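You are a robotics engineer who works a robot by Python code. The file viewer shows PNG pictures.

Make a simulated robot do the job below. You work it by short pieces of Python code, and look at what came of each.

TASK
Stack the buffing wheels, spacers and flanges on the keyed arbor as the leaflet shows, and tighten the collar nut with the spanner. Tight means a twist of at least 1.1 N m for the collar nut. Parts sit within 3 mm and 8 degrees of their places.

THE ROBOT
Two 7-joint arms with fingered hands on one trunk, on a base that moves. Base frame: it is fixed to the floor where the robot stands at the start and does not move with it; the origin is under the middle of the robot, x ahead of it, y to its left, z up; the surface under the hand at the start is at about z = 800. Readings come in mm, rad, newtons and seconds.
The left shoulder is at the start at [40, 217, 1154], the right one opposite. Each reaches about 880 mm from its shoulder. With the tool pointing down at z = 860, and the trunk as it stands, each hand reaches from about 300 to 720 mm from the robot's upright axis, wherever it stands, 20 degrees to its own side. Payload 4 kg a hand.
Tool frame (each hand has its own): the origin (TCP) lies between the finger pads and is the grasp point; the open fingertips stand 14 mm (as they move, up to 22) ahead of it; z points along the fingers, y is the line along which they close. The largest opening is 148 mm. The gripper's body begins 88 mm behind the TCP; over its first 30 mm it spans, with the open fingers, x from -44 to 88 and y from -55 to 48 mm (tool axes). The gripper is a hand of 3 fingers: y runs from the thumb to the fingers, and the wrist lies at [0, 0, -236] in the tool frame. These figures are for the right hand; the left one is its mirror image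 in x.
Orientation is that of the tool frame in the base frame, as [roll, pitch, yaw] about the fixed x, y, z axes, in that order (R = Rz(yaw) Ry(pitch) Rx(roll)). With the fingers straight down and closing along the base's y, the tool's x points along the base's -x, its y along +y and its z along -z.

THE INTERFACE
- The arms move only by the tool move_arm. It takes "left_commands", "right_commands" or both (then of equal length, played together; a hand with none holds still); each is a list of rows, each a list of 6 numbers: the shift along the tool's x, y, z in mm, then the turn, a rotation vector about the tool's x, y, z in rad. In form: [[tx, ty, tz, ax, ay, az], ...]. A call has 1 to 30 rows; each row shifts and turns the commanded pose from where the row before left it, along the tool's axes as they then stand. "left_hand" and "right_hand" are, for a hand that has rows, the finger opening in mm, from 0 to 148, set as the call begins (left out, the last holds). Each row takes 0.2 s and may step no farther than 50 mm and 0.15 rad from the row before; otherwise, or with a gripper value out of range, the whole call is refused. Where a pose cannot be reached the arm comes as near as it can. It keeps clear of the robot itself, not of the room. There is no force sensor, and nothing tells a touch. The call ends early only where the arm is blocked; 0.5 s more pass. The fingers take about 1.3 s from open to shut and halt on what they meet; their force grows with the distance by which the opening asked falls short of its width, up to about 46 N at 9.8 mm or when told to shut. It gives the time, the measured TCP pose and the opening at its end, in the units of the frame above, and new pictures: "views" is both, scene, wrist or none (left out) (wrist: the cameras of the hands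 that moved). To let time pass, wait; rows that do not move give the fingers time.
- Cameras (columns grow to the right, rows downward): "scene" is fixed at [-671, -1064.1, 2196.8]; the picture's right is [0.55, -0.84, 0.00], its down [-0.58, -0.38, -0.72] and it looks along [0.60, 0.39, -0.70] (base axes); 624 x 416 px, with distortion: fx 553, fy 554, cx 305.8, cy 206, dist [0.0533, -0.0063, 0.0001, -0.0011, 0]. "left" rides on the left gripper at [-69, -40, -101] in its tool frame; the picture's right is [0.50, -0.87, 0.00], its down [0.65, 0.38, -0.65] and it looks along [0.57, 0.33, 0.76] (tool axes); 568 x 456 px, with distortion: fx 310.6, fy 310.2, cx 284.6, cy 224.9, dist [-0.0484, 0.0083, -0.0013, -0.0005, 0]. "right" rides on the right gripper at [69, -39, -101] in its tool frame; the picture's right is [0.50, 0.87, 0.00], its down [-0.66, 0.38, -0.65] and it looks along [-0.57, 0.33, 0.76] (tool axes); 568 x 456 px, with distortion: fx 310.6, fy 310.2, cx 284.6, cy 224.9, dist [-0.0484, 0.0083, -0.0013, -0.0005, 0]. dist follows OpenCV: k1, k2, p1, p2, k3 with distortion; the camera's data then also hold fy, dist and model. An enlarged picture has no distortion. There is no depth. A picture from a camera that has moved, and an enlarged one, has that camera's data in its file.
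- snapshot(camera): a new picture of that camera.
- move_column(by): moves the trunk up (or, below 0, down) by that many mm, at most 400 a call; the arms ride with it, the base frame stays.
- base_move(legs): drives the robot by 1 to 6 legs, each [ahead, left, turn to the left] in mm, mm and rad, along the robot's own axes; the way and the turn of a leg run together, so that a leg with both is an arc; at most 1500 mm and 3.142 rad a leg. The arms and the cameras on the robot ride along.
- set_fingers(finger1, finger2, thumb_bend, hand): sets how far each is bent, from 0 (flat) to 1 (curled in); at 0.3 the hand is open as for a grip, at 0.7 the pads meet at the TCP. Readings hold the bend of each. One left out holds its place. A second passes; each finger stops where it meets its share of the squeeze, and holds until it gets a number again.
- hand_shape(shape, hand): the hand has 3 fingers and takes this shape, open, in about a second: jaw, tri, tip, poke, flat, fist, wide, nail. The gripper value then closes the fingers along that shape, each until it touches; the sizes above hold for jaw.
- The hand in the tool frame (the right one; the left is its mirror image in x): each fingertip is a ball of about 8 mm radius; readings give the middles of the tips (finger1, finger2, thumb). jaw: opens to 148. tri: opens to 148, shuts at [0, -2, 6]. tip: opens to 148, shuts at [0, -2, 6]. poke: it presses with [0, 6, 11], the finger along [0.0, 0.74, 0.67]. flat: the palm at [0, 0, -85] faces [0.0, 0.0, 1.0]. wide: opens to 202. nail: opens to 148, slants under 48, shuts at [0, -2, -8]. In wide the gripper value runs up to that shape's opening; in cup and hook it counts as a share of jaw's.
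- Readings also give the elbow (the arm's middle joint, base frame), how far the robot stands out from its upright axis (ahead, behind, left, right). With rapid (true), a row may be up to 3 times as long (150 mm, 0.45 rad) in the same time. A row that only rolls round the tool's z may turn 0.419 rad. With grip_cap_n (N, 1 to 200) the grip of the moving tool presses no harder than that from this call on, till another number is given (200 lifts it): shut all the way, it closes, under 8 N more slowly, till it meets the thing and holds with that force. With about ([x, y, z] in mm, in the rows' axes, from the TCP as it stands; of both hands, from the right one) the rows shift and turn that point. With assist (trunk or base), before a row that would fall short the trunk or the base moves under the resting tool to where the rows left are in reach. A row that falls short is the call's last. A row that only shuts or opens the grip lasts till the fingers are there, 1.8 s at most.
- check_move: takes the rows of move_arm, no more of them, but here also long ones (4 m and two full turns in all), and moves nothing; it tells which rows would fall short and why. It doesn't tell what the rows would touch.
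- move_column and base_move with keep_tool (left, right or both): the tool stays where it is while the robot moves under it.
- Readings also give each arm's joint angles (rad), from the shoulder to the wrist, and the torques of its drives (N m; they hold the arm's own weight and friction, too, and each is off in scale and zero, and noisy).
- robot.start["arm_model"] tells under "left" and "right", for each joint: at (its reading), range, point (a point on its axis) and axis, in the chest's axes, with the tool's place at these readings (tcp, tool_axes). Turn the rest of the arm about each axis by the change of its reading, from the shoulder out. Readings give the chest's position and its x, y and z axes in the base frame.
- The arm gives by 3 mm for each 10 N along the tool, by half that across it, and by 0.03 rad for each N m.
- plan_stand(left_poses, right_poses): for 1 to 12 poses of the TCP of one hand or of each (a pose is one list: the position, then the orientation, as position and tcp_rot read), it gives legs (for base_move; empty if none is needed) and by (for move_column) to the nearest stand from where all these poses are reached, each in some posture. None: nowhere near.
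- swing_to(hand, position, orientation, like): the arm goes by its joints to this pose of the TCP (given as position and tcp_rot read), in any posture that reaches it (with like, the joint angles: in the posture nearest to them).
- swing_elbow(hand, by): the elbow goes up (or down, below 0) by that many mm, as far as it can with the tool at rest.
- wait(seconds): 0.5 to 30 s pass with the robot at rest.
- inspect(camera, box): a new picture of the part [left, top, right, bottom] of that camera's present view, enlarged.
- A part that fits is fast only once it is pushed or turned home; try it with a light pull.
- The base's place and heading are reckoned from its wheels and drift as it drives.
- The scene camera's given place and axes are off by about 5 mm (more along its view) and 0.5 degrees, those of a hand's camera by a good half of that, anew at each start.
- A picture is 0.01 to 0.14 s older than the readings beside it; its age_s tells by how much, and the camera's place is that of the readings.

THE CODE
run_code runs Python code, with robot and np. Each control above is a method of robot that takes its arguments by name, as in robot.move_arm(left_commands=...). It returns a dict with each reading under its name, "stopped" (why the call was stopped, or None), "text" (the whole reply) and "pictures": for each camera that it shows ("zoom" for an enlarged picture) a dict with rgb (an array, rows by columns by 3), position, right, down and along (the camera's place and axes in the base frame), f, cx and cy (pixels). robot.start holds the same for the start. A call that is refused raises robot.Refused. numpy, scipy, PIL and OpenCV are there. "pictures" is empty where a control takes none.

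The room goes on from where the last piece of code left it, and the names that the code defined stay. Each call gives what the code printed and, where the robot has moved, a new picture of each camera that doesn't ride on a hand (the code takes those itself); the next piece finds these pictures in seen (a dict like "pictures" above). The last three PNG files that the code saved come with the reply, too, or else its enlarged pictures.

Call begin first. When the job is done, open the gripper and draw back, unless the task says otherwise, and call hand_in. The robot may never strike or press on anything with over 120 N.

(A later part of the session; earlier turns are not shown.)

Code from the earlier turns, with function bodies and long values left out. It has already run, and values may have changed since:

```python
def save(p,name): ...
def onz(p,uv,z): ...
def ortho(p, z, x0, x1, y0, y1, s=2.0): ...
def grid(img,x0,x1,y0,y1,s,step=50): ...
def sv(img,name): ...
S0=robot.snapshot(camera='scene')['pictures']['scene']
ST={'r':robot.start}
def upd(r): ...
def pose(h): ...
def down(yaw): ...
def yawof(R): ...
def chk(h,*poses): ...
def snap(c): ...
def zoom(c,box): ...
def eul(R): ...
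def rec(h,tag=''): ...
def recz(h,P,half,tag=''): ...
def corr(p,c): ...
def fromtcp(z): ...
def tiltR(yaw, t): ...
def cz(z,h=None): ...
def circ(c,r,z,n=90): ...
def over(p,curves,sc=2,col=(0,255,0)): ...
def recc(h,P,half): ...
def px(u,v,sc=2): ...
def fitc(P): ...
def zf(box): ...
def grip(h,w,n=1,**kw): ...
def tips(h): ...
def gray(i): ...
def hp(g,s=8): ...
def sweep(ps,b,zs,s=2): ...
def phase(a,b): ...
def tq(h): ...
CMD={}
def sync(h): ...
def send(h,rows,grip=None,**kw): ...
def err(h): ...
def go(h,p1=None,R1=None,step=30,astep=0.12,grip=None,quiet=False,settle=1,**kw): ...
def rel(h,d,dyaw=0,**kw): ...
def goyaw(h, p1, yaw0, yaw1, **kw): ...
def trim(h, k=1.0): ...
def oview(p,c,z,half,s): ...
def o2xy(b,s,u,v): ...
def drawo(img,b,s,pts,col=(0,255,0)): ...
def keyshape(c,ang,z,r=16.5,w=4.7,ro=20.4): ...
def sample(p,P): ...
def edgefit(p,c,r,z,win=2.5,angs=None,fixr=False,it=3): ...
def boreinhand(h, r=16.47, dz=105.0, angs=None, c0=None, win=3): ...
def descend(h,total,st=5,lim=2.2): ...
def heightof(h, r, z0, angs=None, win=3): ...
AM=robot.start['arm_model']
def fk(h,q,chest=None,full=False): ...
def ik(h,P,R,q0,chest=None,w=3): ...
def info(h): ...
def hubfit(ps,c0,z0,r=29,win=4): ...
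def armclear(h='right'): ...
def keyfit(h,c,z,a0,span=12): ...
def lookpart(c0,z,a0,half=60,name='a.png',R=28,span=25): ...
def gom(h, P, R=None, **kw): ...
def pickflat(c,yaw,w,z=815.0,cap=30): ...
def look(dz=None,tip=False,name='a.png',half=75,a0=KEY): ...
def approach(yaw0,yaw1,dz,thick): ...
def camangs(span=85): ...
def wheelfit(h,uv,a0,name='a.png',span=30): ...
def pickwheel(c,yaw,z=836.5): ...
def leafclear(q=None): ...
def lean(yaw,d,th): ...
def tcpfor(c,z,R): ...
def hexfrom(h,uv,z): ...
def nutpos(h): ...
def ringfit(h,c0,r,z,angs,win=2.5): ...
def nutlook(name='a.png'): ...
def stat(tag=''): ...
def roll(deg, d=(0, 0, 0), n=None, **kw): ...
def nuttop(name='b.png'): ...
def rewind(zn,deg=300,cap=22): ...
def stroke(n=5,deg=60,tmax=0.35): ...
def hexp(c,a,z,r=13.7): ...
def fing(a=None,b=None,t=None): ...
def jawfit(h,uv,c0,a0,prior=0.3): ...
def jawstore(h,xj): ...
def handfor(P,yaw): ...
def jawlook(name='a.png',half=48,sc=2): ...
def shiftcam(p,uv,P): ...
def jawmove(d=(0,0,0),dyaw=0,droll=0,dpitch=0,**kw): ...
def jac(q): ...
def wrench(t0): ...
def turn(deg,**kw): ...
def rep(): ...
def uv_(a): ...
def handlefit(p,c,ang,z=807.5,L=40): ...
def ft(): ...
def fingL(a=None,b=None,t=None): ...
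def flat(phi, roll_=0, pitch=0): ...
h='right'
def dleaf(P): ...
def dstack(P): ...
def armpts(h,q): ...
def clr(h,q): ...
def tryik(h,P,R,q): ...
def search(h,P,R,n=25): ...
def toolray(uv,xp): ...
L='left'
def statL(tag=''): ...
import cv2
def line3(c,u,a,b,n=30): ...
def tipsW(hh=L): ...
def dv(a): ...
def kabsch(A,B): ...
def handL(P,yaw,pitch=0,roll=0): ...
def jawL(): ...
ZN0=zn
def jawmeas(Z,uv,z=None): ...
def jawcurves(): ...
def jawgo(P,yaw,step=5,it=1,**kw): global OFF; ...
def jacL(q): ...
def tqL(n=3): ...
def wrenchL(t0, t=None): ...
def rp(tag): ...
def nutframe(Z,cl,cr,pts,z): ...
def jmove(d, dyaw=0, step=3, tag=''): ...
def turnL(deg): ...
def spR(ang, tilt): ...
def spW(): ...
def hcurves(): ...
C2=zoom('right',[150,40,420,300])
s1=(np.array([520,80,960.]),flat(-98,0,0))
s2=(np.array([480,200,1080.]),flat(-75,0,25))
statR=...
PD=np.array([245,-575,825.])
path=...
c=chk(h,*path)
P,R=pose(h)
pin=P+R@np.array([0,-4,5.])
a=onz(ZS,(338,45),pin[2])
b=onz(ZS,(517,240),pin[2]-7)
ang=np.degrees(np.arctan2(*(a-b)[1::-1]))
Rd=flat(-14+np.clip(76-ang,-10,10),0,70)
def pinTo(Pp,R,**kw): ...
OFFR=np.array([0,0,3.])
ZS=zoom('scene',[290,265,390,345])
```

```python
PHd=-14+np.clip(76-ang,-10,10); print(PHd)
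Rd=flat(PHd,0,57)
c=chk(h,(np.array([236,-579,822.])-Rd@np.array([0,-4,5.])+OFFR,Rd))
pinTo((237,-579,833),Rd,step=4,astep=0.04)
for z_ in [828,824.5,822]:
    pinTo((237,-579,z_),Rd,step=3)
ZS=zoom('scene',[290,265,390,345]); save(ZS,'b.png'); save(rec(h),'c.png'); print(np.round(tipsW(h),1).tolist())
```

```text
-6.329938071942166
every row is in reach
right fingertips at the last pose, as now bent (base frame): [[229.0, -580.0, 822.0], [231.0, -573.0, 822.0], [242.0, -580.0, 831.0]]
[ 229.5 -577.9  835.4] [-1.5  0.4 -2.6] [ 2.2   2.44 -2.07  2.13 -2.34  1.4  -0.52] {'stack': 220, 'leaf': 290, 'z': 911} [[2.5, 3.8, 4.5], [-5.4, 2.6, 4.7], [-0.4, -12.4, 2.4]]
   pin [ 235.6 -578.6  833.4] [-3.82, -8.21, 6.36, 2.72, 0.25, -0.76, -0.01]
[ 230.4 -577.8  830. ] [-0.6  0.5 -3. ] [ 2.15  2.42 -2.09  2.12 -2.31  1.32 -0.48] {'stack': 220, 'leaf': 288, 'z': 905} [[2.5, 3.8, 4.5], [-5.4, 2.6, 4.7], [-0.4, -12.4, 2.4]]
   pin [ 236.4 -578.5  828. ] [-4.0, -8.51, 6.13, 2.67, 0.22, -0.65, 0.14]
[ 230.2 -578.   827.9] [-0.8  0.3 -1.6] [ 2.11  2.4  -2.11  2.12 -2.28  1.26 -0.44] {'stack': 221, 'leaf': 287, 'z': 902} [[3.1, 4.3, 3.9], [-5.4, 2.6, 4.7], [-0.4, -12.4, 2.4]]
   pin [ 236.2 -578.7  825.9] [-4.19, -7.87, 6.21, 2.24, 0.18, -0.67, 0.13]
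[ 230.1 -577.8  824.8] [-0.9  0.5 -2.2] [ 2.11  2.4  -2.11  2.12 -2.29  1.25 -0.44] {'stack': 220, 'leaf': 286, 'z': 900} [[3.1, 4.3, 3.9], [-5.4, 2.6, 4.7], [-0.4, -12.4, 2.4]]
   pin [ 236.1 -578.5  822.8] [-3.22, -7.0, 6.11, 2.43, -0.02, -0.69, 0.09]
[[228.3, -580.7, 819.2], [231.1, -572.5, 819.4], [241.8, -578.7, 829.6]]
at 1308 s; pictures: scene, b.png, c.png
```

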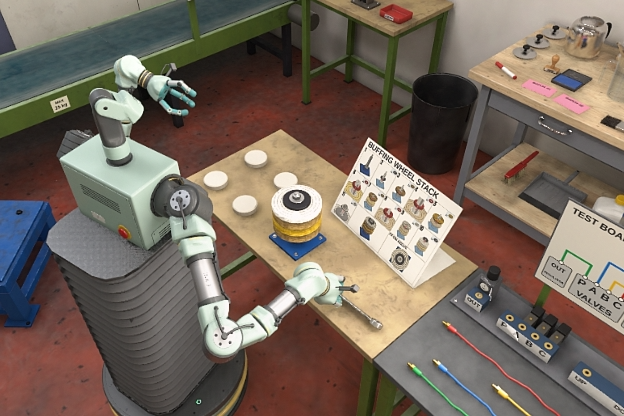

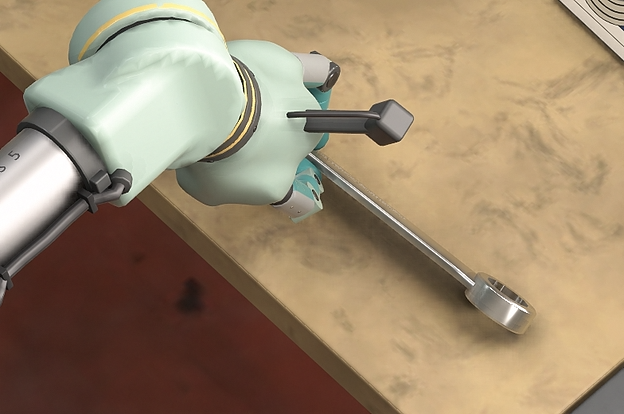

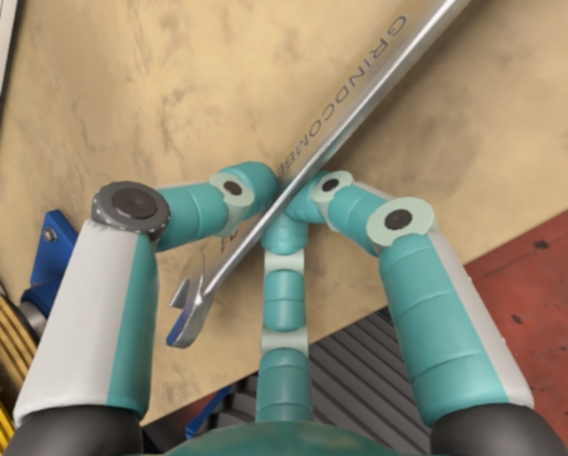

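```python
pinTo((237,-579,820),Rd,step=2)
grip(h,28); r=robot.wait(seconds=0.5); upd(r); sync(h); print(np.round(tipsW(h),1).tolist())
save(rec(h),'a.png')
tw=tipsW(h); dz=811-tw[:2,2].mean(); print(dz)
go(h,CMD[h][0]+[0,0,min(dz,0)]-3*dv(-14),Rd,step=1.5,quiet=True); statR(); print(np.round(tipsW(h),1).tolist())
save(rec(h),'b.png'); save(zoom('scene',[290,265,390,345]),'c.png')
```

```text
[ 230.6 -577.5  823.7] [-0.4  0.8 -1.3] [ 2.12  2.4  -2.12  2.12 -2.29  1.25 -0.44] {'stack': 221, 'leaf': 286, 'z': 899} [[3.1, 4.3, 3.9], [-5.4, 2.6, 4.7], [-0.4, -12.4, 2.4]]
   pin [ 236.7 -578.2  821.7] [-4.02, -6.56, 4.53, 2.17, 0.07, -0.27, 0.1]
[[222.4, -596.3, 810.3], [226.7, -558.0, 811.0], [252.5, -580.0, 828.6]]
0.3548614862974091
[ 227.2 -577.2  822.7] [-0.4 -0.   1.1] [ 2.11  2.41 -2.12  2.11 -2.27  1.24 -0.45] {'stack': 223, 'leaf': 288, 'z': 898} [[19.2, 11.1, 6.2], [-19.3, 10.9, 5.6], [-0.5, -22.3, 6.2]]
[[219.3, -595.7, 811.4], [223.2, -557.4, 812.1], [249.2, -579.0, 829.7]]
at 1311 s; pictures: scene, a.png, b.png, c.png
```

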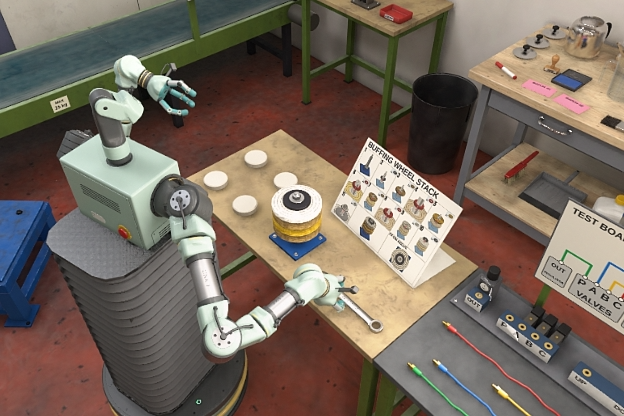

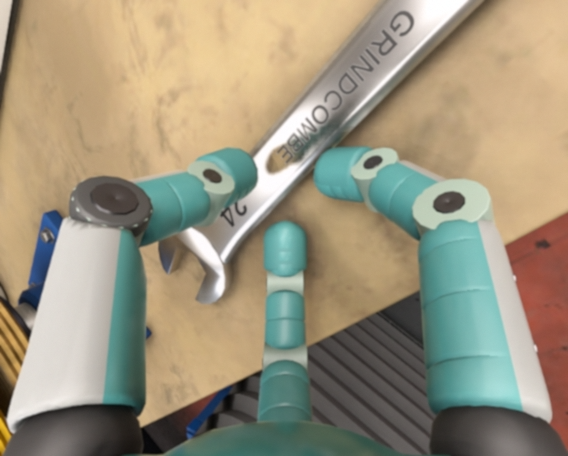

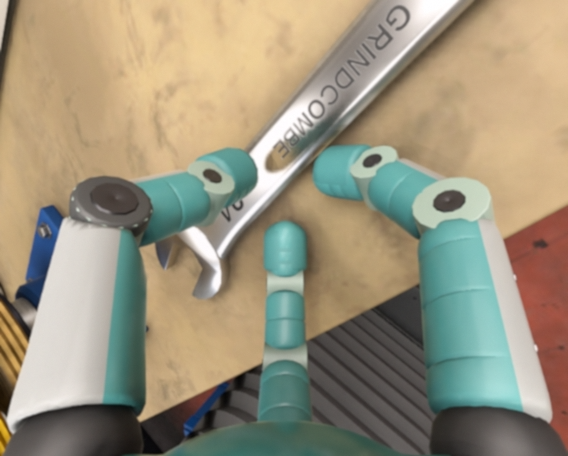

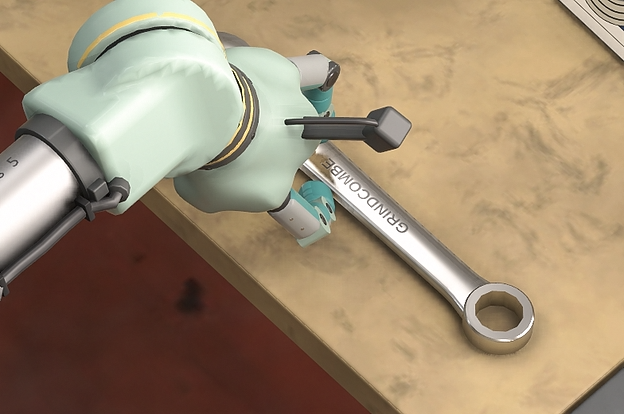

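```python
go(h,CMD[h][0]+[0,0,10]-6*dv(-14),Rd,step=4,quiet=True)
go(h,CMD[h][0]+[15,0,70],flat(PHd,0,70),step=15,quiet=True); statR()
grip(h,148)
go(h,np.array([300,-600,1050.]),down(76),step=25,quiet=True); statR()
p=rec(h); save(p,'a.png')
sc=snap('scene')
print(type(S0))
s0=S0['rgb'] if isinstance(S0,dict) else S0
def crop(im): return cv2.resize(im[120:370,190:500],None,fx=2.6,fy=2.6,interpolation=cv2.INTER_CUBIC)
sv(np.hstack([crop(s0),crop(sc['rgb'])]),'b.png')
```

```text
[ 236.8 -576.4  902.1] [ 0.  -0.7  0.5] [ 1.9   2.15 -1.82  2.14 -2.22  1.59 -0.35] {'stack': 207, 'leaf': 305, 'z': 986} [[19.2, 11.1, 6.2], [-19.3, 10.9, 5.6], [-0.5, -22.3, 6.2]]
[ 299.1 -598.  1049.2] [-0.9  2.  -0.8] [ 1.48  1.65 -1.05  1.69 -2.6   2.64 -0.79] {'stack': 241, 'leaf': 296, 'z': 1140} [[71.3, 41.5, 6.1], [-71.1, 41.4, 5.4], [-0.3, -81.7, 6.1]]
<class 'dict'>
at 1318 s; pictures: scene, a.png, b.png
```

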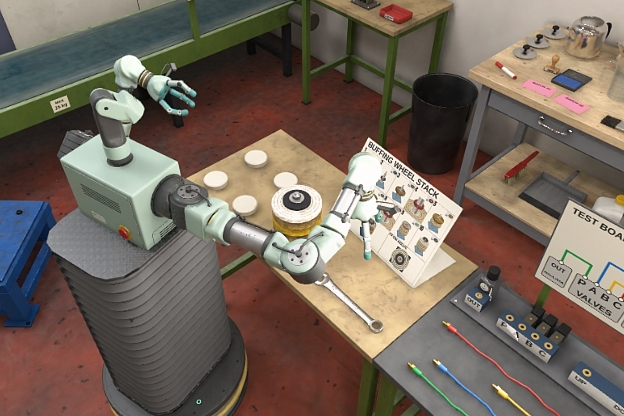

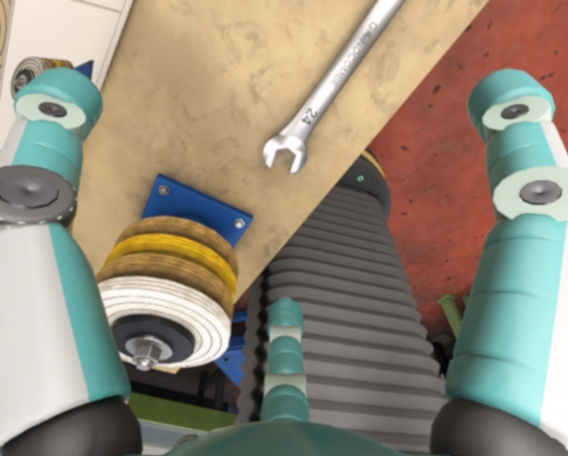

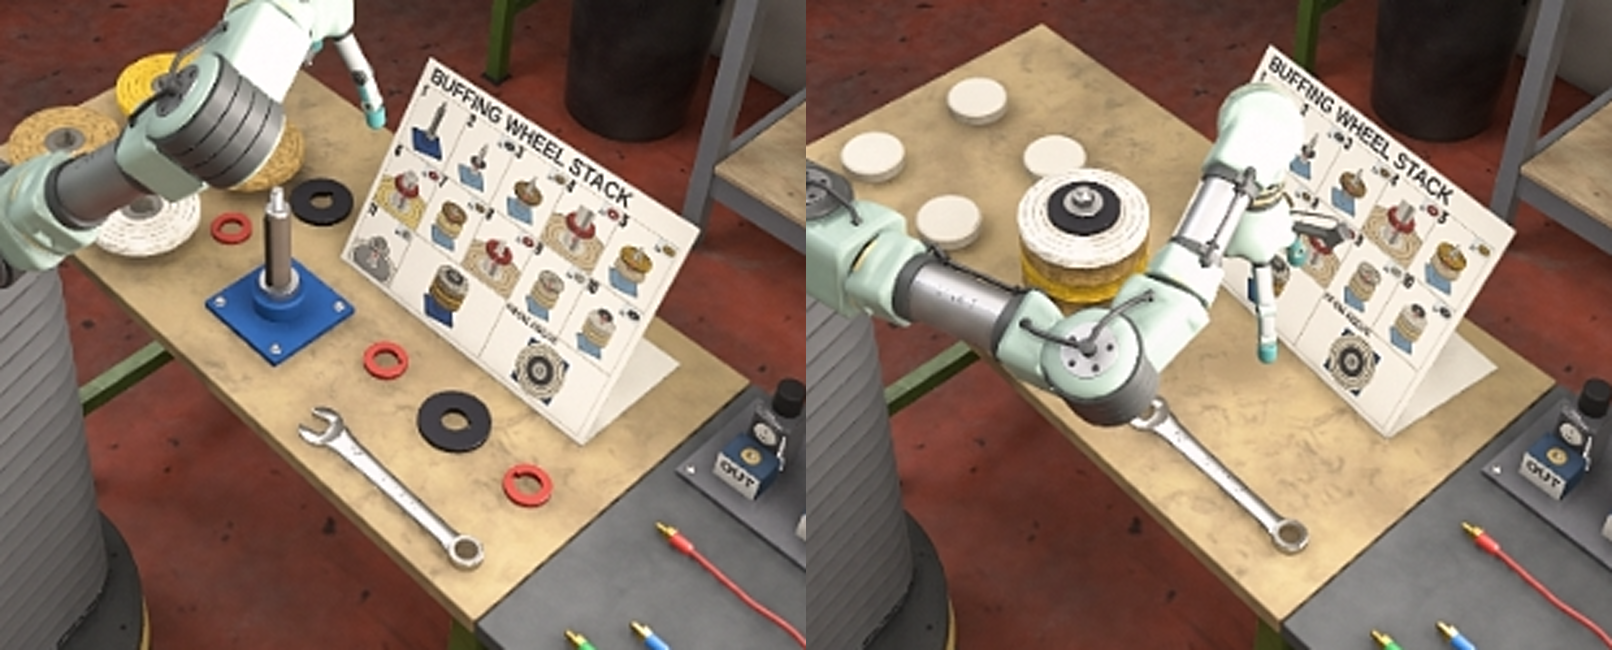

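```python
go(h,np.array([420,-380,1120.]),down(130),step=30,quiet=True); statR()
go(h,np.array([560,-200,1040.]),down(215),step=30,quiet=True); statR()
p=rec(h); save(p,'a.png'); PLF=p
sv(grid(ortho(p,801,460,780,-520,-280,3.0),460,780,-520,-280,3.0,step=20),'b.png')
save(zoom('scene',[300,120,480,300]),'c.png')
```

```text
[ 417.7 -378.6 1119.1] [-2.3  1.4 -0.9] [ 2.06  1.12 -1.56  1.8  -2.26  2.53 -0.96] {'stack': 199, 'leaf': 298, 'z': 1158} [[71.3, 41.5, 6.1], [-71.1, 41.4, 5.4], [-0.3, -81.7, 6.1]]
[ 559.1 -199.  1041.2] [-0.9  1.   1.2] [ 1.85  0.57 -1.65  1.43 -2.05  2.06 -2.02] {'stack': 209, 'leaf': 252, 'z': 1133} [[71.3, 41.5, 6.1], [-71.1, 41.4, 5.4], [-0.3, -81.7, 6.1]]
at 1325 s; pictures: scene, a.png, b.png, c.png
```

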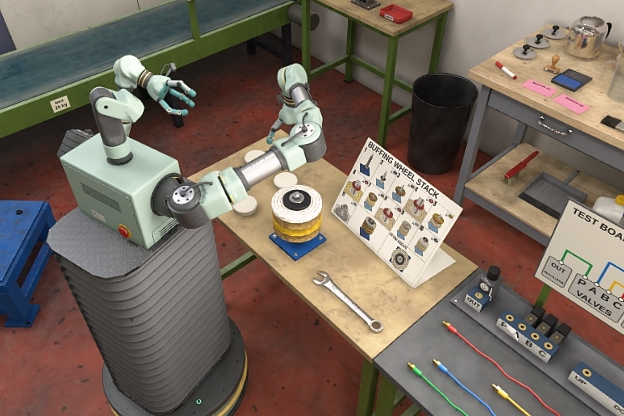

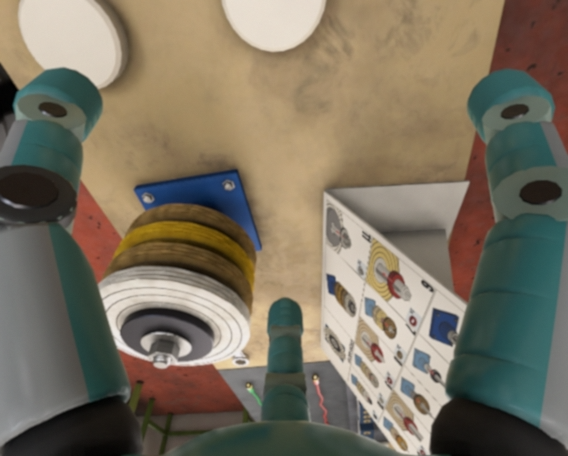

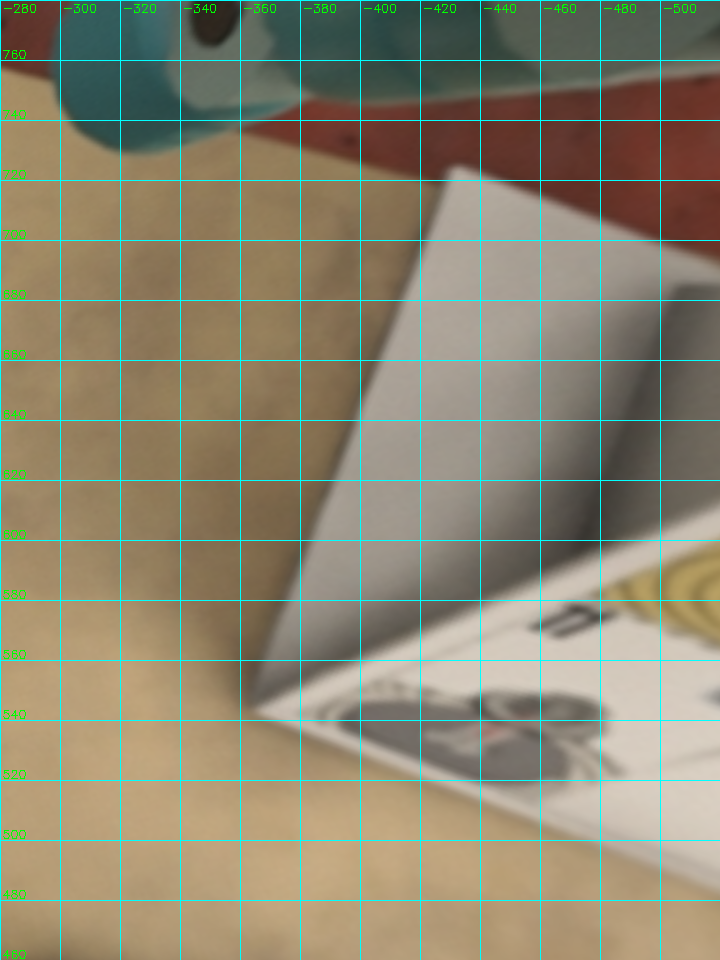

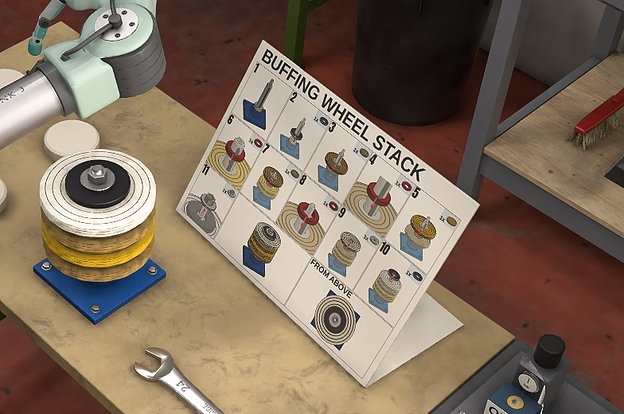

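```python
O=np.array([543,-362,800.]); uL=dv(-110); nL=dv(-20)
LB0=O.copy(); LB1=O+422*uL; LT0=O+143.5*nL+[0,0,270]
def handpts():
    pts=[];rad=[]
    ch=[(8,6,8.5),(18,-14,9.5),(41,-43,12),(35,-95,13)]
    for a in (30,150,270):
        d=dv(a)
        for (r0,z0,k0),(r1,z1,k1) in zip(ch[:-1],ch[1:]):
            for t in np.linspace(0,1,4): pts.append(d*(r0+t*(r1-r0))+[0,0,z0+t*(z1-z0)]); rad.append(k0+t*(k1-k0))
    for a in range(0,360,30):
        for z_ in (-100,-125): pts.append(dv(a)*38+[0,0,z_]); rad.append(14)
    for z_ in (-150,-180,-210,-236): pts.append(np.array([0,0,z_])); rad.append(48)
    pts.append(np.array([78,-45,-108.])); rad.append(24); pts.append(np.array([55,-30,-130.])); rad.append(15)
    return np.array(pts,float),np.array(rad)
HP,HR=handpts(); q0=np.array(ST['r']['right_joint angles']); res=[]
for n_ in (80,100,120):
  for d in (80,100,120):
    for th in (30,40,50):
      for yaw in (160,200,240):
        R=lean(yaw,d,th); tip=O+16*uL+n_*nL; W=HP@R.T; low=(W[:,2]-HR).argmin()
        P=tip-np.r_[W[low,:2],0]; P[2]=803-(W[:,2]-HR).min(); W=W+P
        cf=(dleaf(W)-HR).min()-3; cs=(dstack(W-49*np.array([1,0,0]))-HR).min()
        if cf<10 or cs<15: continue
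        o=ik(h,P,R,q0); 
        if o[1]>1: continue
        c=clr(h,o[0]); rg=np.array(AM[h]['range']); m=np.minimum(o[0]-rg[:,0],rg[:,1]-o[0]).min()
        res.append((round(cf),round(cs),c['stack'],round(m,2),n_,d,th,yaw,low,np.round(P,1),np.round(o[0],2)))
res.sort(key=lambda t:-min(t[0],t[1]/2,(t[2]-70)))
for r_ in res[:14]: print(r_)
```

```text
at 1325 s; pictures: none, as the robot has not moved
```

```python
res=[]
for n_ in (90,120):
  for d in (80,105,130):
    for th in (35,50,62):
      for yaw in (160,220):
        R=lean(yaw,d,th); tip=O+14*uL+n_*nL; W=HP@R.T; low=(W[:,2]-HR).argmin()
        P=tip-np.r_[W[low,:2],0]; P[2]=803-(W[:,2]-HR).min(); W=W+P
        df=dleaf(W)-HR; cf=df.min()-3; cs=(dstack(W-49*np.array([1,0,0]))-HR).min()
        o=ik(h,P,R,q0); c=clr(h,o[0])
        print(n_,d,th,yaw,'low',low,'face %.0f (%d) stack %.0f ik %.0f arm %d'%(cf,df.argmin(),cs,o[1],c['stack']),np.round(o[0],2))
```

```text
90 80 35 160 low 24 face -9 (21) stack 82 ik 0 arm 81 [ 1.43  0.4  -1.88  0.74 -2.51  1.89 -1.41]
90 80 35 220 low 24 face -2 (48) stack 90 ik 0 arm 78 [ 1.42  0.36 -1.87  0.63 -2.51  1.87 -2.5 ]
90 80 50 160 low 24 face -2 (19) stack 81 ik 0 arm 66 [ 1.35  0.22 -1.92  0.5  -2.75  2.   -1.49]
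90 80 50 220 low 64 face -51 (61) stack 69 ik 0 arm 65 [ 1.39  0.56 -1.96  0.78 -2.71  1.87 -2.47]
90 80 62 160 low 31 face -16 (44) stack 74 ik 0 arm 46 [ 1.32  0.25 -2.07  0.47 -2.81  2.02 -1.49]
90 80 62 220 low 64 face -45 (61) stack 69 ik 0 arm 64 [ 1.42  0.48 -2.11  0.76 -2.81  2.   -2.47]
90 105 35 160 low 24 face -14 (21) stack 46 ik 0 arm 82 [ 1.49  0.61 -1.93  1.21 -2.59  1.71 -0.97]
90 105 35 220 low 24 face -15 (23) stack 54 ik 0 arm 84 [ 1.48  0.58 -1.93  1.17 -2.57  1.69 -2.04]
90 105 50 160 low 24 face -12 (21) stack 44 ik 0 arm 63 [ 1.47  0.51 -2.06  1.23 -2.81  1.85 -0.86]
90 105 50 220 low 24 face -7 (22) stack 52 ik 0 arm 65 [ 1.46  0.49 -2.04  1.19 -2.81  1.85 -1.93]
90 105 62 160 low 31 face -15 (22) stack 28 ik 0 arm 48 [ 1.51  0.48 -2.34  1.2  -2.81  1.79 -0.7 ]
90 105 62 220 low 64 face -39 (60) stack 6 ik 0 arm 51 [ 1.55  0.63 -2.36  1.21 -2.81  1.65 -1.76]
90 130 35 160 low 12 face -13 (21) stack 5 ik 0 arm 64 [ 1.5   0.74 -1.94  1.44 -2.64  1.46 -0.68]
90 130 35 220 low 24 face -15 (22) stack 1 ik 0 arm 65 [ 1.5   0.76 -1.94  1.45 -2.64  1.45 -1.73]
90 130 50 160 low 12 face -14 (21) stack -9 ik 0 arm 44 [ 1.64  0.59 -2.36  1.54 -2.81  1.45 -0.24]
90 130 50 220 low 24 face -11 (21) stack -16 ik 0 arm 43 [ 1.65  0.61 -2.38  1.56 -2.81  1.44 -1.27]
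90 130 62 160 low 12 face -12 (21) stack -9 ik 29 arm 53 [ 1.63  0.43 -2.52  1.45 -2.81  1.52 -0.11]
90 130 62 220 low 31 face -16 (60) stack -11 ik 17 arm 53 [ 1.63  0.5  -2.52  1.32 -2.81  1.36 -1.2 ]
120 80 35 160 low 24 face 9 (44) stack 111 ik 4 arm 80 [ 1.36  0.19 -1.79  0.19 -2.49  1.75 -1.65]
120 80 35 220 low 24 face 16 (48) stack 118 ik 10 arm 80 [ 1.36  0.19 -1.79  0.19 -2.49  1.73 -2.69]
120 80 50 160 low 24 face 22 (21) stack 111 ik 16 arm 68 [ 1.32  0.11 -1.93  0.19 -2.64  1.82 -1.57]
120 80 50 220 low 64 face -37 (62) stack 99 ik 1 arm 40 [ 1.3   0.33 -1.84  0.19 -2.66  1.65 -2.68]
120 80 62 160 low 31 face 6 (46) stack 104 ik 16 arm 43 [ 1.28  0.15 -2.06  0.19 -2.73  1.84 -1.55]
120 80 62 220 low 64 face -27 (61) stack 99 ik 3 arm 43 [ 1.29  0.28 -1.96  0.19 -2.79  1.76 -2.65]
120 105 35 160 low 24 face -13 (44) stack 72 ik 0 arm 87 [ 1.46  0.54 -1.9   1.01 -2.54  1.64 -1.07]
120 105 35 220 low 24 face -7 (48) stack 80 ik 0 arm 87 [ 1.45  0.51 -1.9   0.95 -2.53  1.63 -2.14]
120 105 50 160 low 24 face 1 (44) stack 71 ik 0 arm 64 [ 1.43  0.46 -1.99  1.05 -2.81  1.79 -0.95]
120 105 50 220 low 24 face 6 (48) stack 79 ik 0 arm 65 [ 1.42  0.44 -1.97  0.99 -2.8   1.77 -2.02]
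120 105 62 160 low 31 face -17 (43) stack 52 ik 0 arm 51 [ 1.45  0.45 -2.25  1.01 -2.81  1.72 -0.8 ]
120 105 62 220 low 64 face -46 (61) stack 35 ik 0 arm 57 [ 1.48  0.59 -2.24  1.01 -2.81  1.58 -1.87]
120 130 35 160 low 12 face -16 (41) stack 28 ik 0 arm 75 [ 1.48  0.69 -1.92  1.27 -2.58  1.39 -0.76]
120 130 35 220 low 24 face -16 (48) stack 25 ik 0 arm 76 [ 1.49  0.71 -1.92  1.29 -2.58  1.38 -1.81]
120 130 50 160 low 12 face -15 (42) stack 9 ik 0 arm 52 [ 1.56  0.6  -2.23  1.39 -2.81  1.42 -0.37]
120 130 50 220 low 24 face -15 (23) stack 2 ik 0 arm 50 [ 1.57  0.62 -2.25  1.41 -2.81  1.42 -1.41]
120 130 62 160 low 12 face -8 (42) stack 6 ik 17 arm 53 [ 1.61  0.43 -2.52  1.35 -2.81  1.44 -0.12]
120 130 62 220 low 31 face -27 (60) stack 12 ik 3 arm 54 [ 1.59  0.49 -2.52  1.21 -2.81  1.28 -1.19]
at 1325 s; pictures: none, as the robot has not moved
```

```python
Rk=down(-20)
def hookP(u,n,z=825): return O+(u-82)*uL+n*nL+[0,0,z-800]
pth=[(np.array([580,-190,1040.]),down(120)),(np.array([590,-200,1020.]),down(40)),(hookP(-45,72,960),Rk),(hookP(-25,72),Rk),(hookP(22,72),Rk),(hookP(22,72)+62*dv(168),Rk)]
q=np.array(ST['r']['right_joint angles'])
for P,R in pth: q=tryik(h,P,R,q)
c=chk(h,*pth)
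if 'every row' in c['text']:
    for P,R in pth[:3]: go(h,P,R,step=25,quiet=True); statR()
    go(h,hookP(-30,72,870),Rk,step=20,quiet=True); statR(); print(ST['r']['right_elbow'])
    save(rec(h),'a.png'); save(zoom('scene',[250,120,420,270]),'b.png')
```

```text
r [ 580. -190. 1040.] [ 1.83  0.51 -1.65  1.3  -2.06  2.06 -0.43] 0.0 elb [ 365. -366. 1242.] {'stack': 215, 'leaf': 247, 'z': 1128}
r [ 590. -200. 1020.] [ 1.8   0.51 -1.66  1.27 -2.06  2.02  0.95] 0.0 elb [ 367. -367. 1230.] {'stack': 206, 'leaf': 228, 'z': 1108}
r [ 654. -267.  960.] [ 1.68  0.44 -1.7   0.81 -2.06  1.92  1.67] 0.0 elb [ 384. -341. 1191.] {'stack': 172, 'leaf': 137, 'z': 1048}
r [ 647. -286.  825.] [ 1.47  0.45 -1.74  0.79 -1.97  1.61  1.78] 0.0 elb [ 381. -348. 1119.] {'stack': 100, 'leaf': 107, 'z': 913}
r [ 631. -330.  825.] [ 1.47  0.57 -1.74  0.88 -1.97  1.6   1.76] 0.0 elb [ 364. -385. 1122.] {'stack': 105, 'leaf': 60, 'z': 913}
r [ 571. -317.  825.] [ 1.49  0.75 -1.76  1.32 -2.03  1.57  2.04] 0.0 elb [ 329. -440. 1130.] {'stack': 104, 'leaf': 67, 'z': 913}
every row is in reach
right fingertips at the last pose, as now bent (base frame): [[517.0, -253.0, 819.0], [650.0, -302.0, 818.0], [541.0, -393.0, 818.0]]
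[ 577.4 -187.8 1040.4] [-2.6  2.2  0.4] [ 1.73  0.51 -1.44  1.32 -2.3   2.26 -0.51] {'stack': 191, 'leaf': 254, 'z': 1131} [[71.3, 41.5, 6.1], [-71.1, 41.4, 5.4], [-0.3, -81.7, 6.1]]
[ 588.9 -197.9 1020. ] [-1.1  2.1  0. ] [ 1.64  0.51 -1.34  1.29 -2.45  2.32  0.81] {'stack': 169, 'leaf': 235, 'z': 1111} [[71.3, 41.5, 6.1], [-71.1, 41.4, 5.4], [-0.3, -81.7, 6.1]]
[ 654.1 -266.4  961. ] [0.  0.9 1. ] [ 1.54  0.44 -1.3   0.87 -2.52  2.17  1.56] {'stack': 142, 'leaf': 142, 'z': 1053} [[71.3, 41.5, 6.1], [-71.1, 41.4, 5.4], [-0.3, -81.7, 6.1]]
[ 647.9 -280.1  870.5] [-1.1  1.3  0.5] [ 1.37  0.47 -1.24  0.89 -2.52  2.    1.64] {'stack': 85, 'leaf': 114, 'z': 962} [[71.3, 41.5, 6.1], [-71.1, 41.4, 5.4], [-0.3, -81.7, 6.1]]
[372.7, -355.3, 1099.0]
at 1335 s; pictures: scene, a.png, b.png
```

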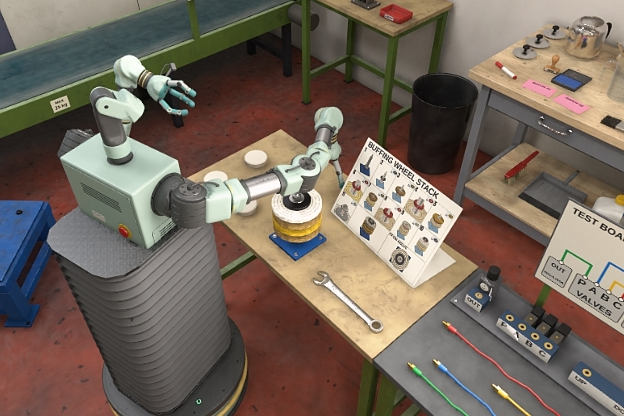

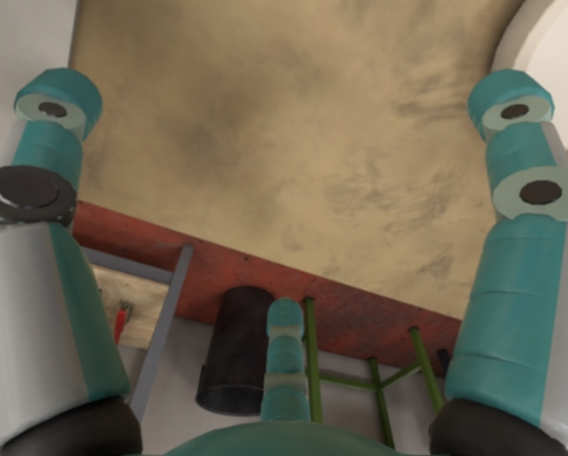

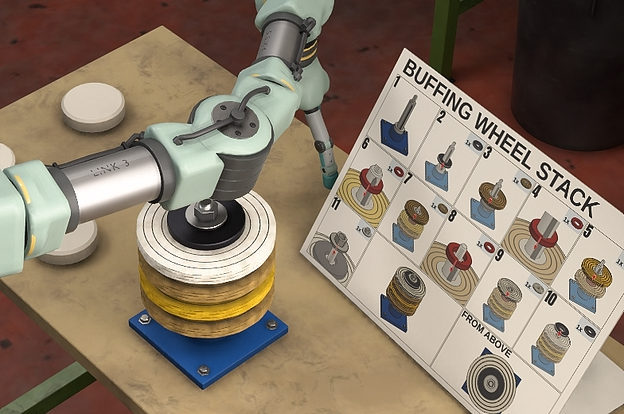

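```python
r=robot.swing_elbow(hand='right',by=75); upd(r); print(r['stopped'],r['right_elbow']); statR()
if r['right_elbow'][2]>1150:
    go(h,hookP(-25,72,848),Rk,step=12,quiet=True); statR(); print(ST['r']['right_elbow'])
    if clr(h,np.array(ST['r']['right_joint angles']))['stack']>115:
        go(h,hookP(-22,72,826),Rk,step=8,quiet=True); statR(); print(ST['r']['right_elbow'])
save(rec(h),'a.png'); save(zoom('scene',[250,120,420,270]),'b.png')
```

```text
None [382.6, -351.2, 1175.2]
[ 648.4 -281.2  871.5] [-0.6  0.2  1.5] [ 1.66  0.45 -2.03  0.89 -1.69  1.54  1.84] {'stack': 157, 'leaf': 115, 'z': 963} [[71.3, 41.5, 6.1], [-71.1, 41.4, 5.4], [-0.3, -81.7, 6.1]]
[ 646.1 -285.3  849.6] [-1.2  0.8  1.6] [ 1.62  0.46 -2.02  0.89 -1.69  1.5   1.85] {'stack': 142, 'leaf': 108, 'z': 940} [[71.3, 41.5, 6.1], [-71.1, 41.4, 5.4], [-0.3, -81.7, 6.1]]
[379.7, -356.0, 1161.8]
[ 644.3 -288.1  826.1] [-1.9  0.8  0.1] [ 1.58  0.46 -2.02  0.87 -1.7   1.46  1.85] {'stack': 127, 'leaf': 104, 'z': 917} [[71.3, 41.5, 6.1], [-71.1, 41.4, 5.4], [-0.3, -81.7, 6.1]]
[378.2, -355.2, 1148.9]
at 1339 s; pictures: scene, a.png, b.png
```

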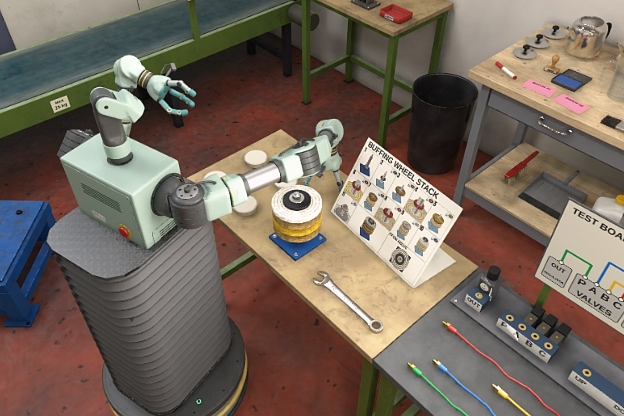

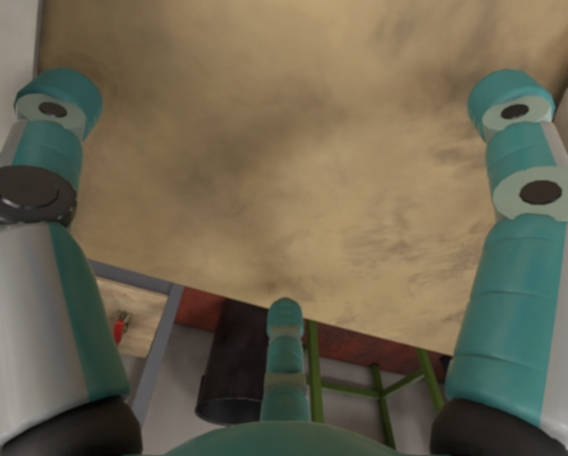

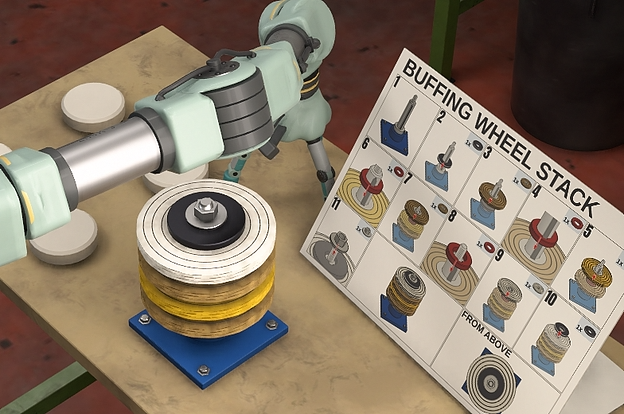

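```python
z0=zoom('scene',[300,120,480,300])
go(h,hookP(20,74,826),Rk,step=6,quiet=True); statR(); t0=np.array(ST['r']['right_joint torques']); print(t0)
z1=zoom('scene',[300,120,480,300]); save(rec(h),'a.png')
Pk=CMD[h][0].copy()
for s in (12,22,32):
    go(h,Pk+s*dv(168),Rk,step=3,quiet=True); statR(); print(np.round(np.array(ST['r']['right_joint torques'])-t0,2))
z2=zoom('scene',[300,120,480,300])
sv(np.hstack([z0['rgb'],z1['rgb'],z2['rgb']]),'b.png')
```

```text
[ 633.1 -327.6  826.3] [-0.6  1.4  0.3] [ 1.59  0.55 -2.02  0.92 -1.7   1.45  1.82] {'stack': 130, 'leaf': 63, 'z': 918} [[71.3, 41.5, 6.1], [-71.1, 41.4, 5.4], [-0.3, -81.7, 6.1]]
[21.51  0.35  4.21 -1.58  0.05 -0.06 -0.02]
[ 620.9 -325.3  826.7] [-1.1  1.3  0.7] [ 1.6   0.58 -2.03  1.02 -1.72  1.43  1.89] {'stack': 132, 'leaf': 63, 'z': 917} [[71.3, 41.5, 6.1], [-71.1, 41.4, 5.4], [-0.3, -81.7, 6.1]]
[-0.17 -0.43  0.13  0.11 -0.08 -0.04  0.08]
[ 612.  -322.9  826.7] [-0.2  1.6  0.7] [ 1.62  0.61 -2.03  1.1  -1.74  1.42  1.94] {'stack': 131, 'leaf': 64, 'z': 918} [[71.3, 41.5, 6.1], [-71.1, 41.4, 5.4], [-0.3, -81.7, 6.1]]
[-0.66 -0.35  0.69  0.35 -0.09 -0.03  0.07]
[ 600.1 -320.6  827.2] [-2.3  1.8  1.2] [ 1.62  0.64 -2.03  1.17 -1.76  1.4   1.99] {'stack': 128, 'leaf': 64, 'z': 918} [[71.3, 41.5, 6.1], [-71.1, 41.4, 5.4], [-0.3, -81.7, 6.1]]
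[-1.06 -0.39  0.62  0.31 -0.05  0.11  0.05]
at 1345 s; pictures: scene, a.png, b.png
```

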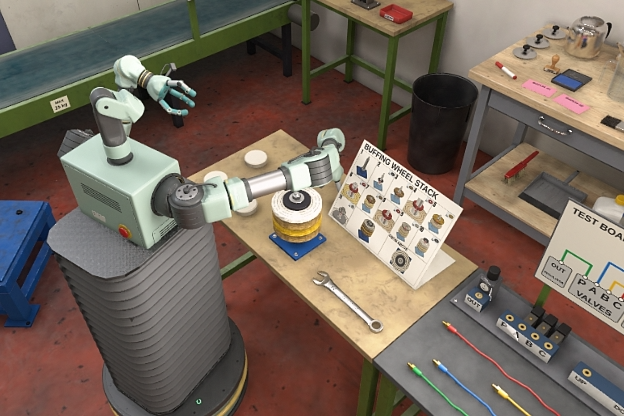

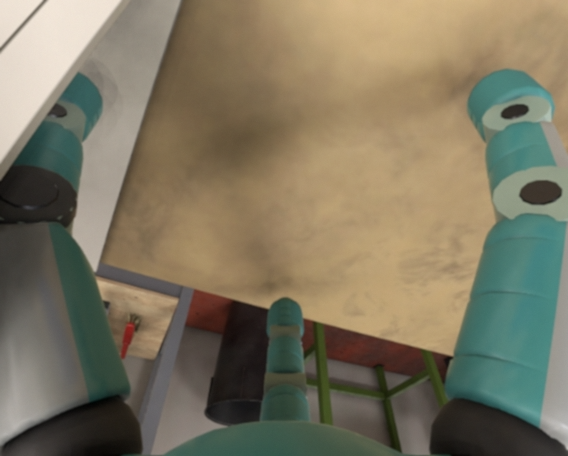

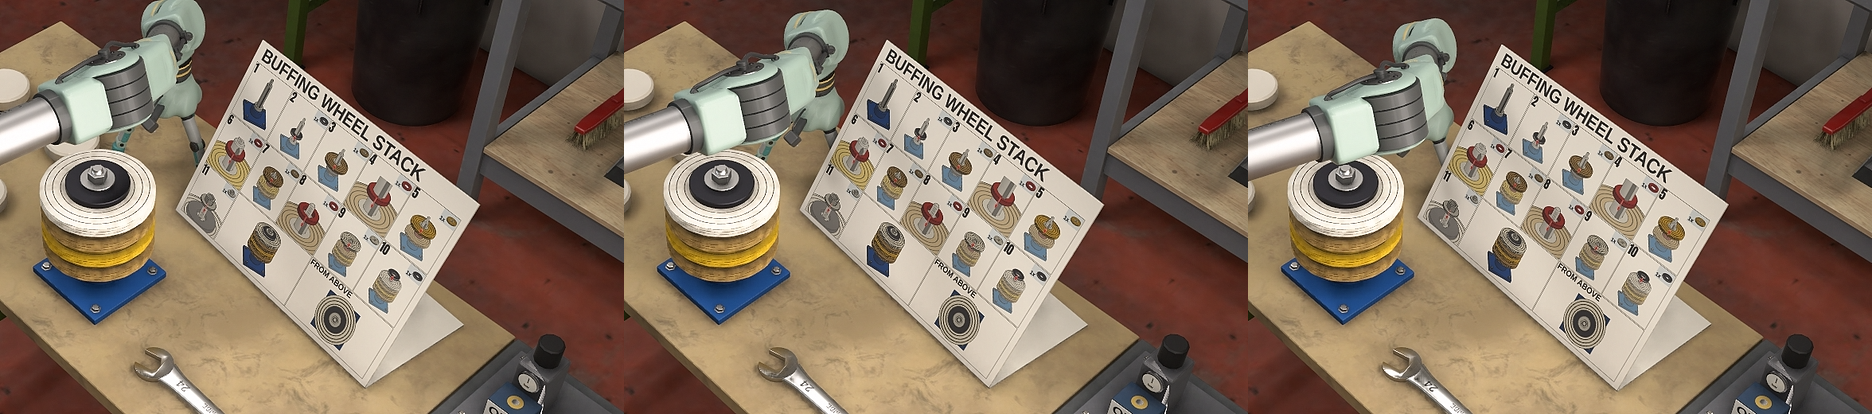

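```python
for s in (45,58):
    go(h,Pk+s*dv(168),Rk,step=3,quiet=True); statR(); print(np.round(np.array(ST['r']['right_joint torques'])-t0,2))
sc=snap('scene')
def crop2(im): return cv2.resize(im[125:300,300:475],None,fx=4.5,fy=4.5,interpolation=cv2.INTER_CUBIC)
sv(np.hstack([crop2(s0),crop2(sc['rgb'])]),'b.png'); save(rec(h),'a.png')
```

```text
[ 588.7 -316.4  826.3] [-1.   3.3  0.3] [ 1.64  0.67 -2.04  1.25 -1.78  1.39  2.05] {'stack': 124, 'leaf': 67, 'z': 916} [[71.3, 41.5, 6.1], [-71.1, 41.4, 5.4], [-0.3, -81.7, 6.1]]
[-1.47 -0.35  0.88  0.49 -0.06  0.05  0.12]
[ 576.6 -315.3  826.2] [-0.4  1.7  0.2] [ 1.65  0.7  -2.04  1.33 -1.8   1.38  2.1 ] {'stack': 120, 'leaf': 71, 'z': 917} [[71.3, 41.5, 6.1], [-71.1, 41.4, 5.4], [-0.3, -81.7, 6.1]]
[-2.02 -0.31  0.63  0.55 -0.08  0.1   0.1 ]
at 1348 s; pictures: scene, b.png, a.png
```

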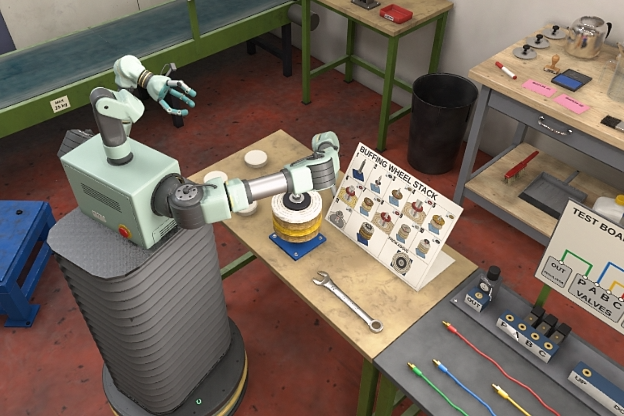

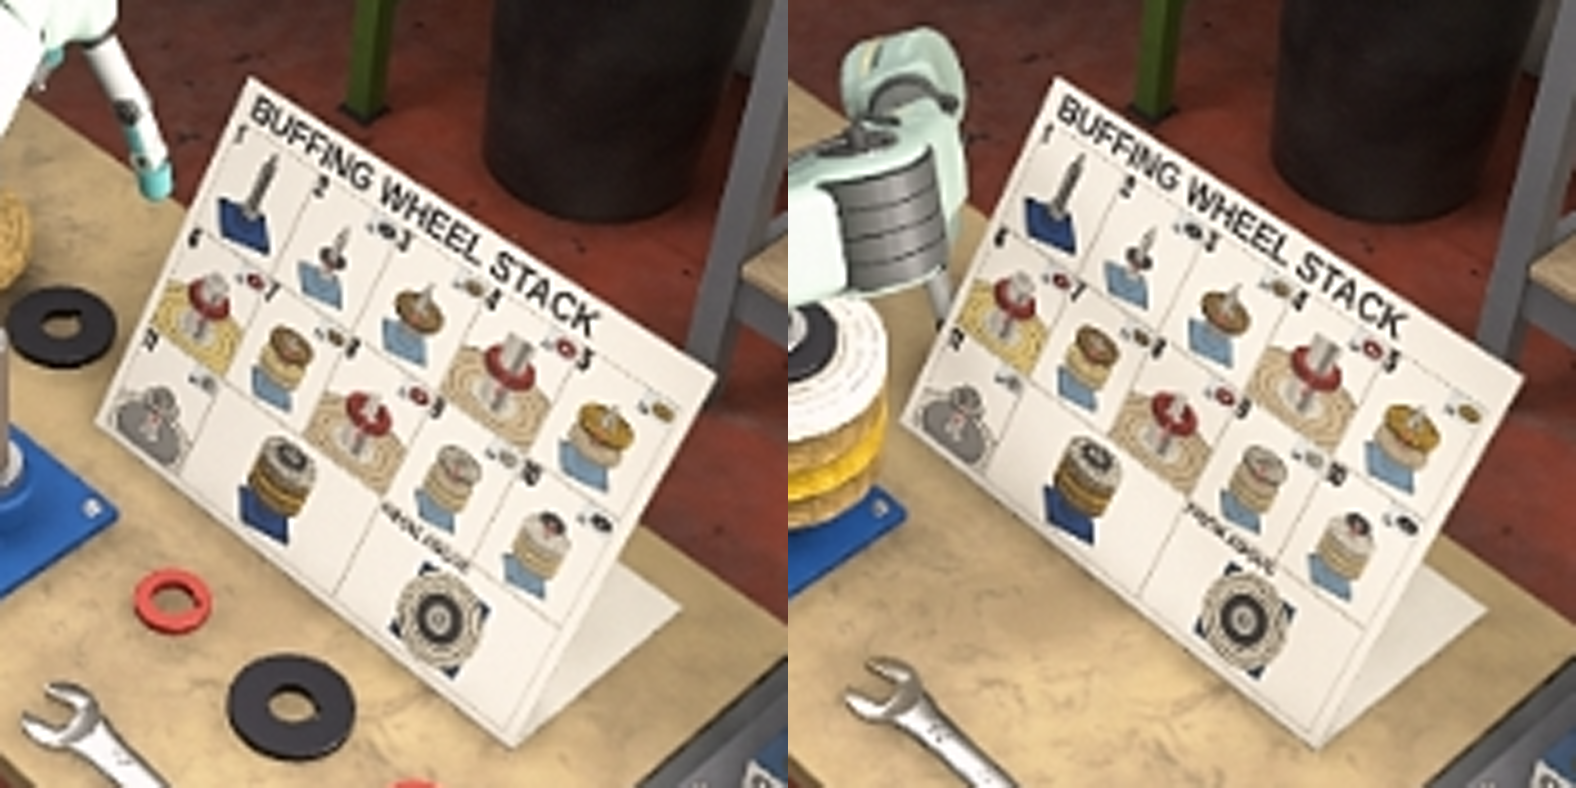

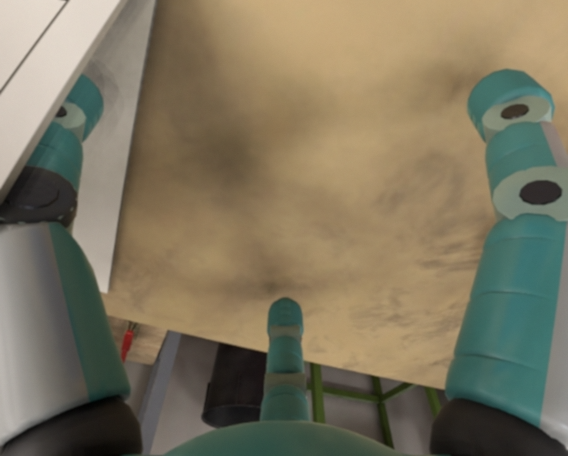

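```python
Pk2=CMD[h][0].copy()
go(h,Pk2+10*dv(-14),Rk,step=4,quiet=True)
go(h,Pk2+14*dv(-14)+55*dv(76),Rk,step=8,quiet=True); statR()
go(h,Pk2+14*dv(-14)+75*dv(76)+[0,0,70],Rk,step=15,quiet=True); statR()
go(h,np.array([580,-200,1060.]),down(20),step=25,quiet=True); statR()
go(h,np.array([480,-260,1130.]),down(40),step=25,quiet=True)
go(h,np.array([365,-360,1120.]),down(40),step=25,quiet=True); statR()
zn=recc(h,np.array([370.4,-337.4,1005.]),32)
sv(np.hstack([ZN0['rgb'],zn['rgb']]),'a.png')
save(recc(h,np.array([370.4,-337.4,985.]),100),'b.png')
```

```text
[ 601.4 -264.8  826.1] [-2.5  2.2  0.1] [ 1.62  0.56 -2.01  1.2  -1.78  1.41  2.11] {'stack': 131, 'leaf': 119, 'z': 918} [[71.3, 41.5, 6.1], [-71.1, 41.4, 5.4], [-0.3, -81.7, 6.1]]
[ 606.5 -245.   895.3] [-2.2  2.6 -0.7] [ 1.74  0.54 -2.01  1.24 -1.76  1.53  2.1 ] {'stack': 171, 'leaf': 151, 'z': 986} [[71.3, 41.5, 6.1], [-71.1, 41.4, 5.4], [-0.3, -81.7, 6.1]]
[ 577.2 -196.5 1060. ] [-2.8  3.5  0. ] [ 2.07  0.47 -2.04  1.31 -1.65  1.79  1.38] {'stack': 231, 'leaf': 254, 'z': 1149} [[71.3, 41.5, 6.1], [-71.1, 41.4, 5.4], [-0.3, -81.7, 6.1]]
[ 361.1 -360.3 1120. ] [-3.9 -0.3  0. ] [ 2.58  1.13 -2.15  2.02 -1.82  2.14  0.94] {'stack': 194, 'leaf': 347, 'z': 1157} [[71.3, 41.5, 6.1], [-71.1, 41.4, 5.4], [-0.3, -81.7, 6.1]]
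at 1359 s; pictures: scene, a.png, b.png
```

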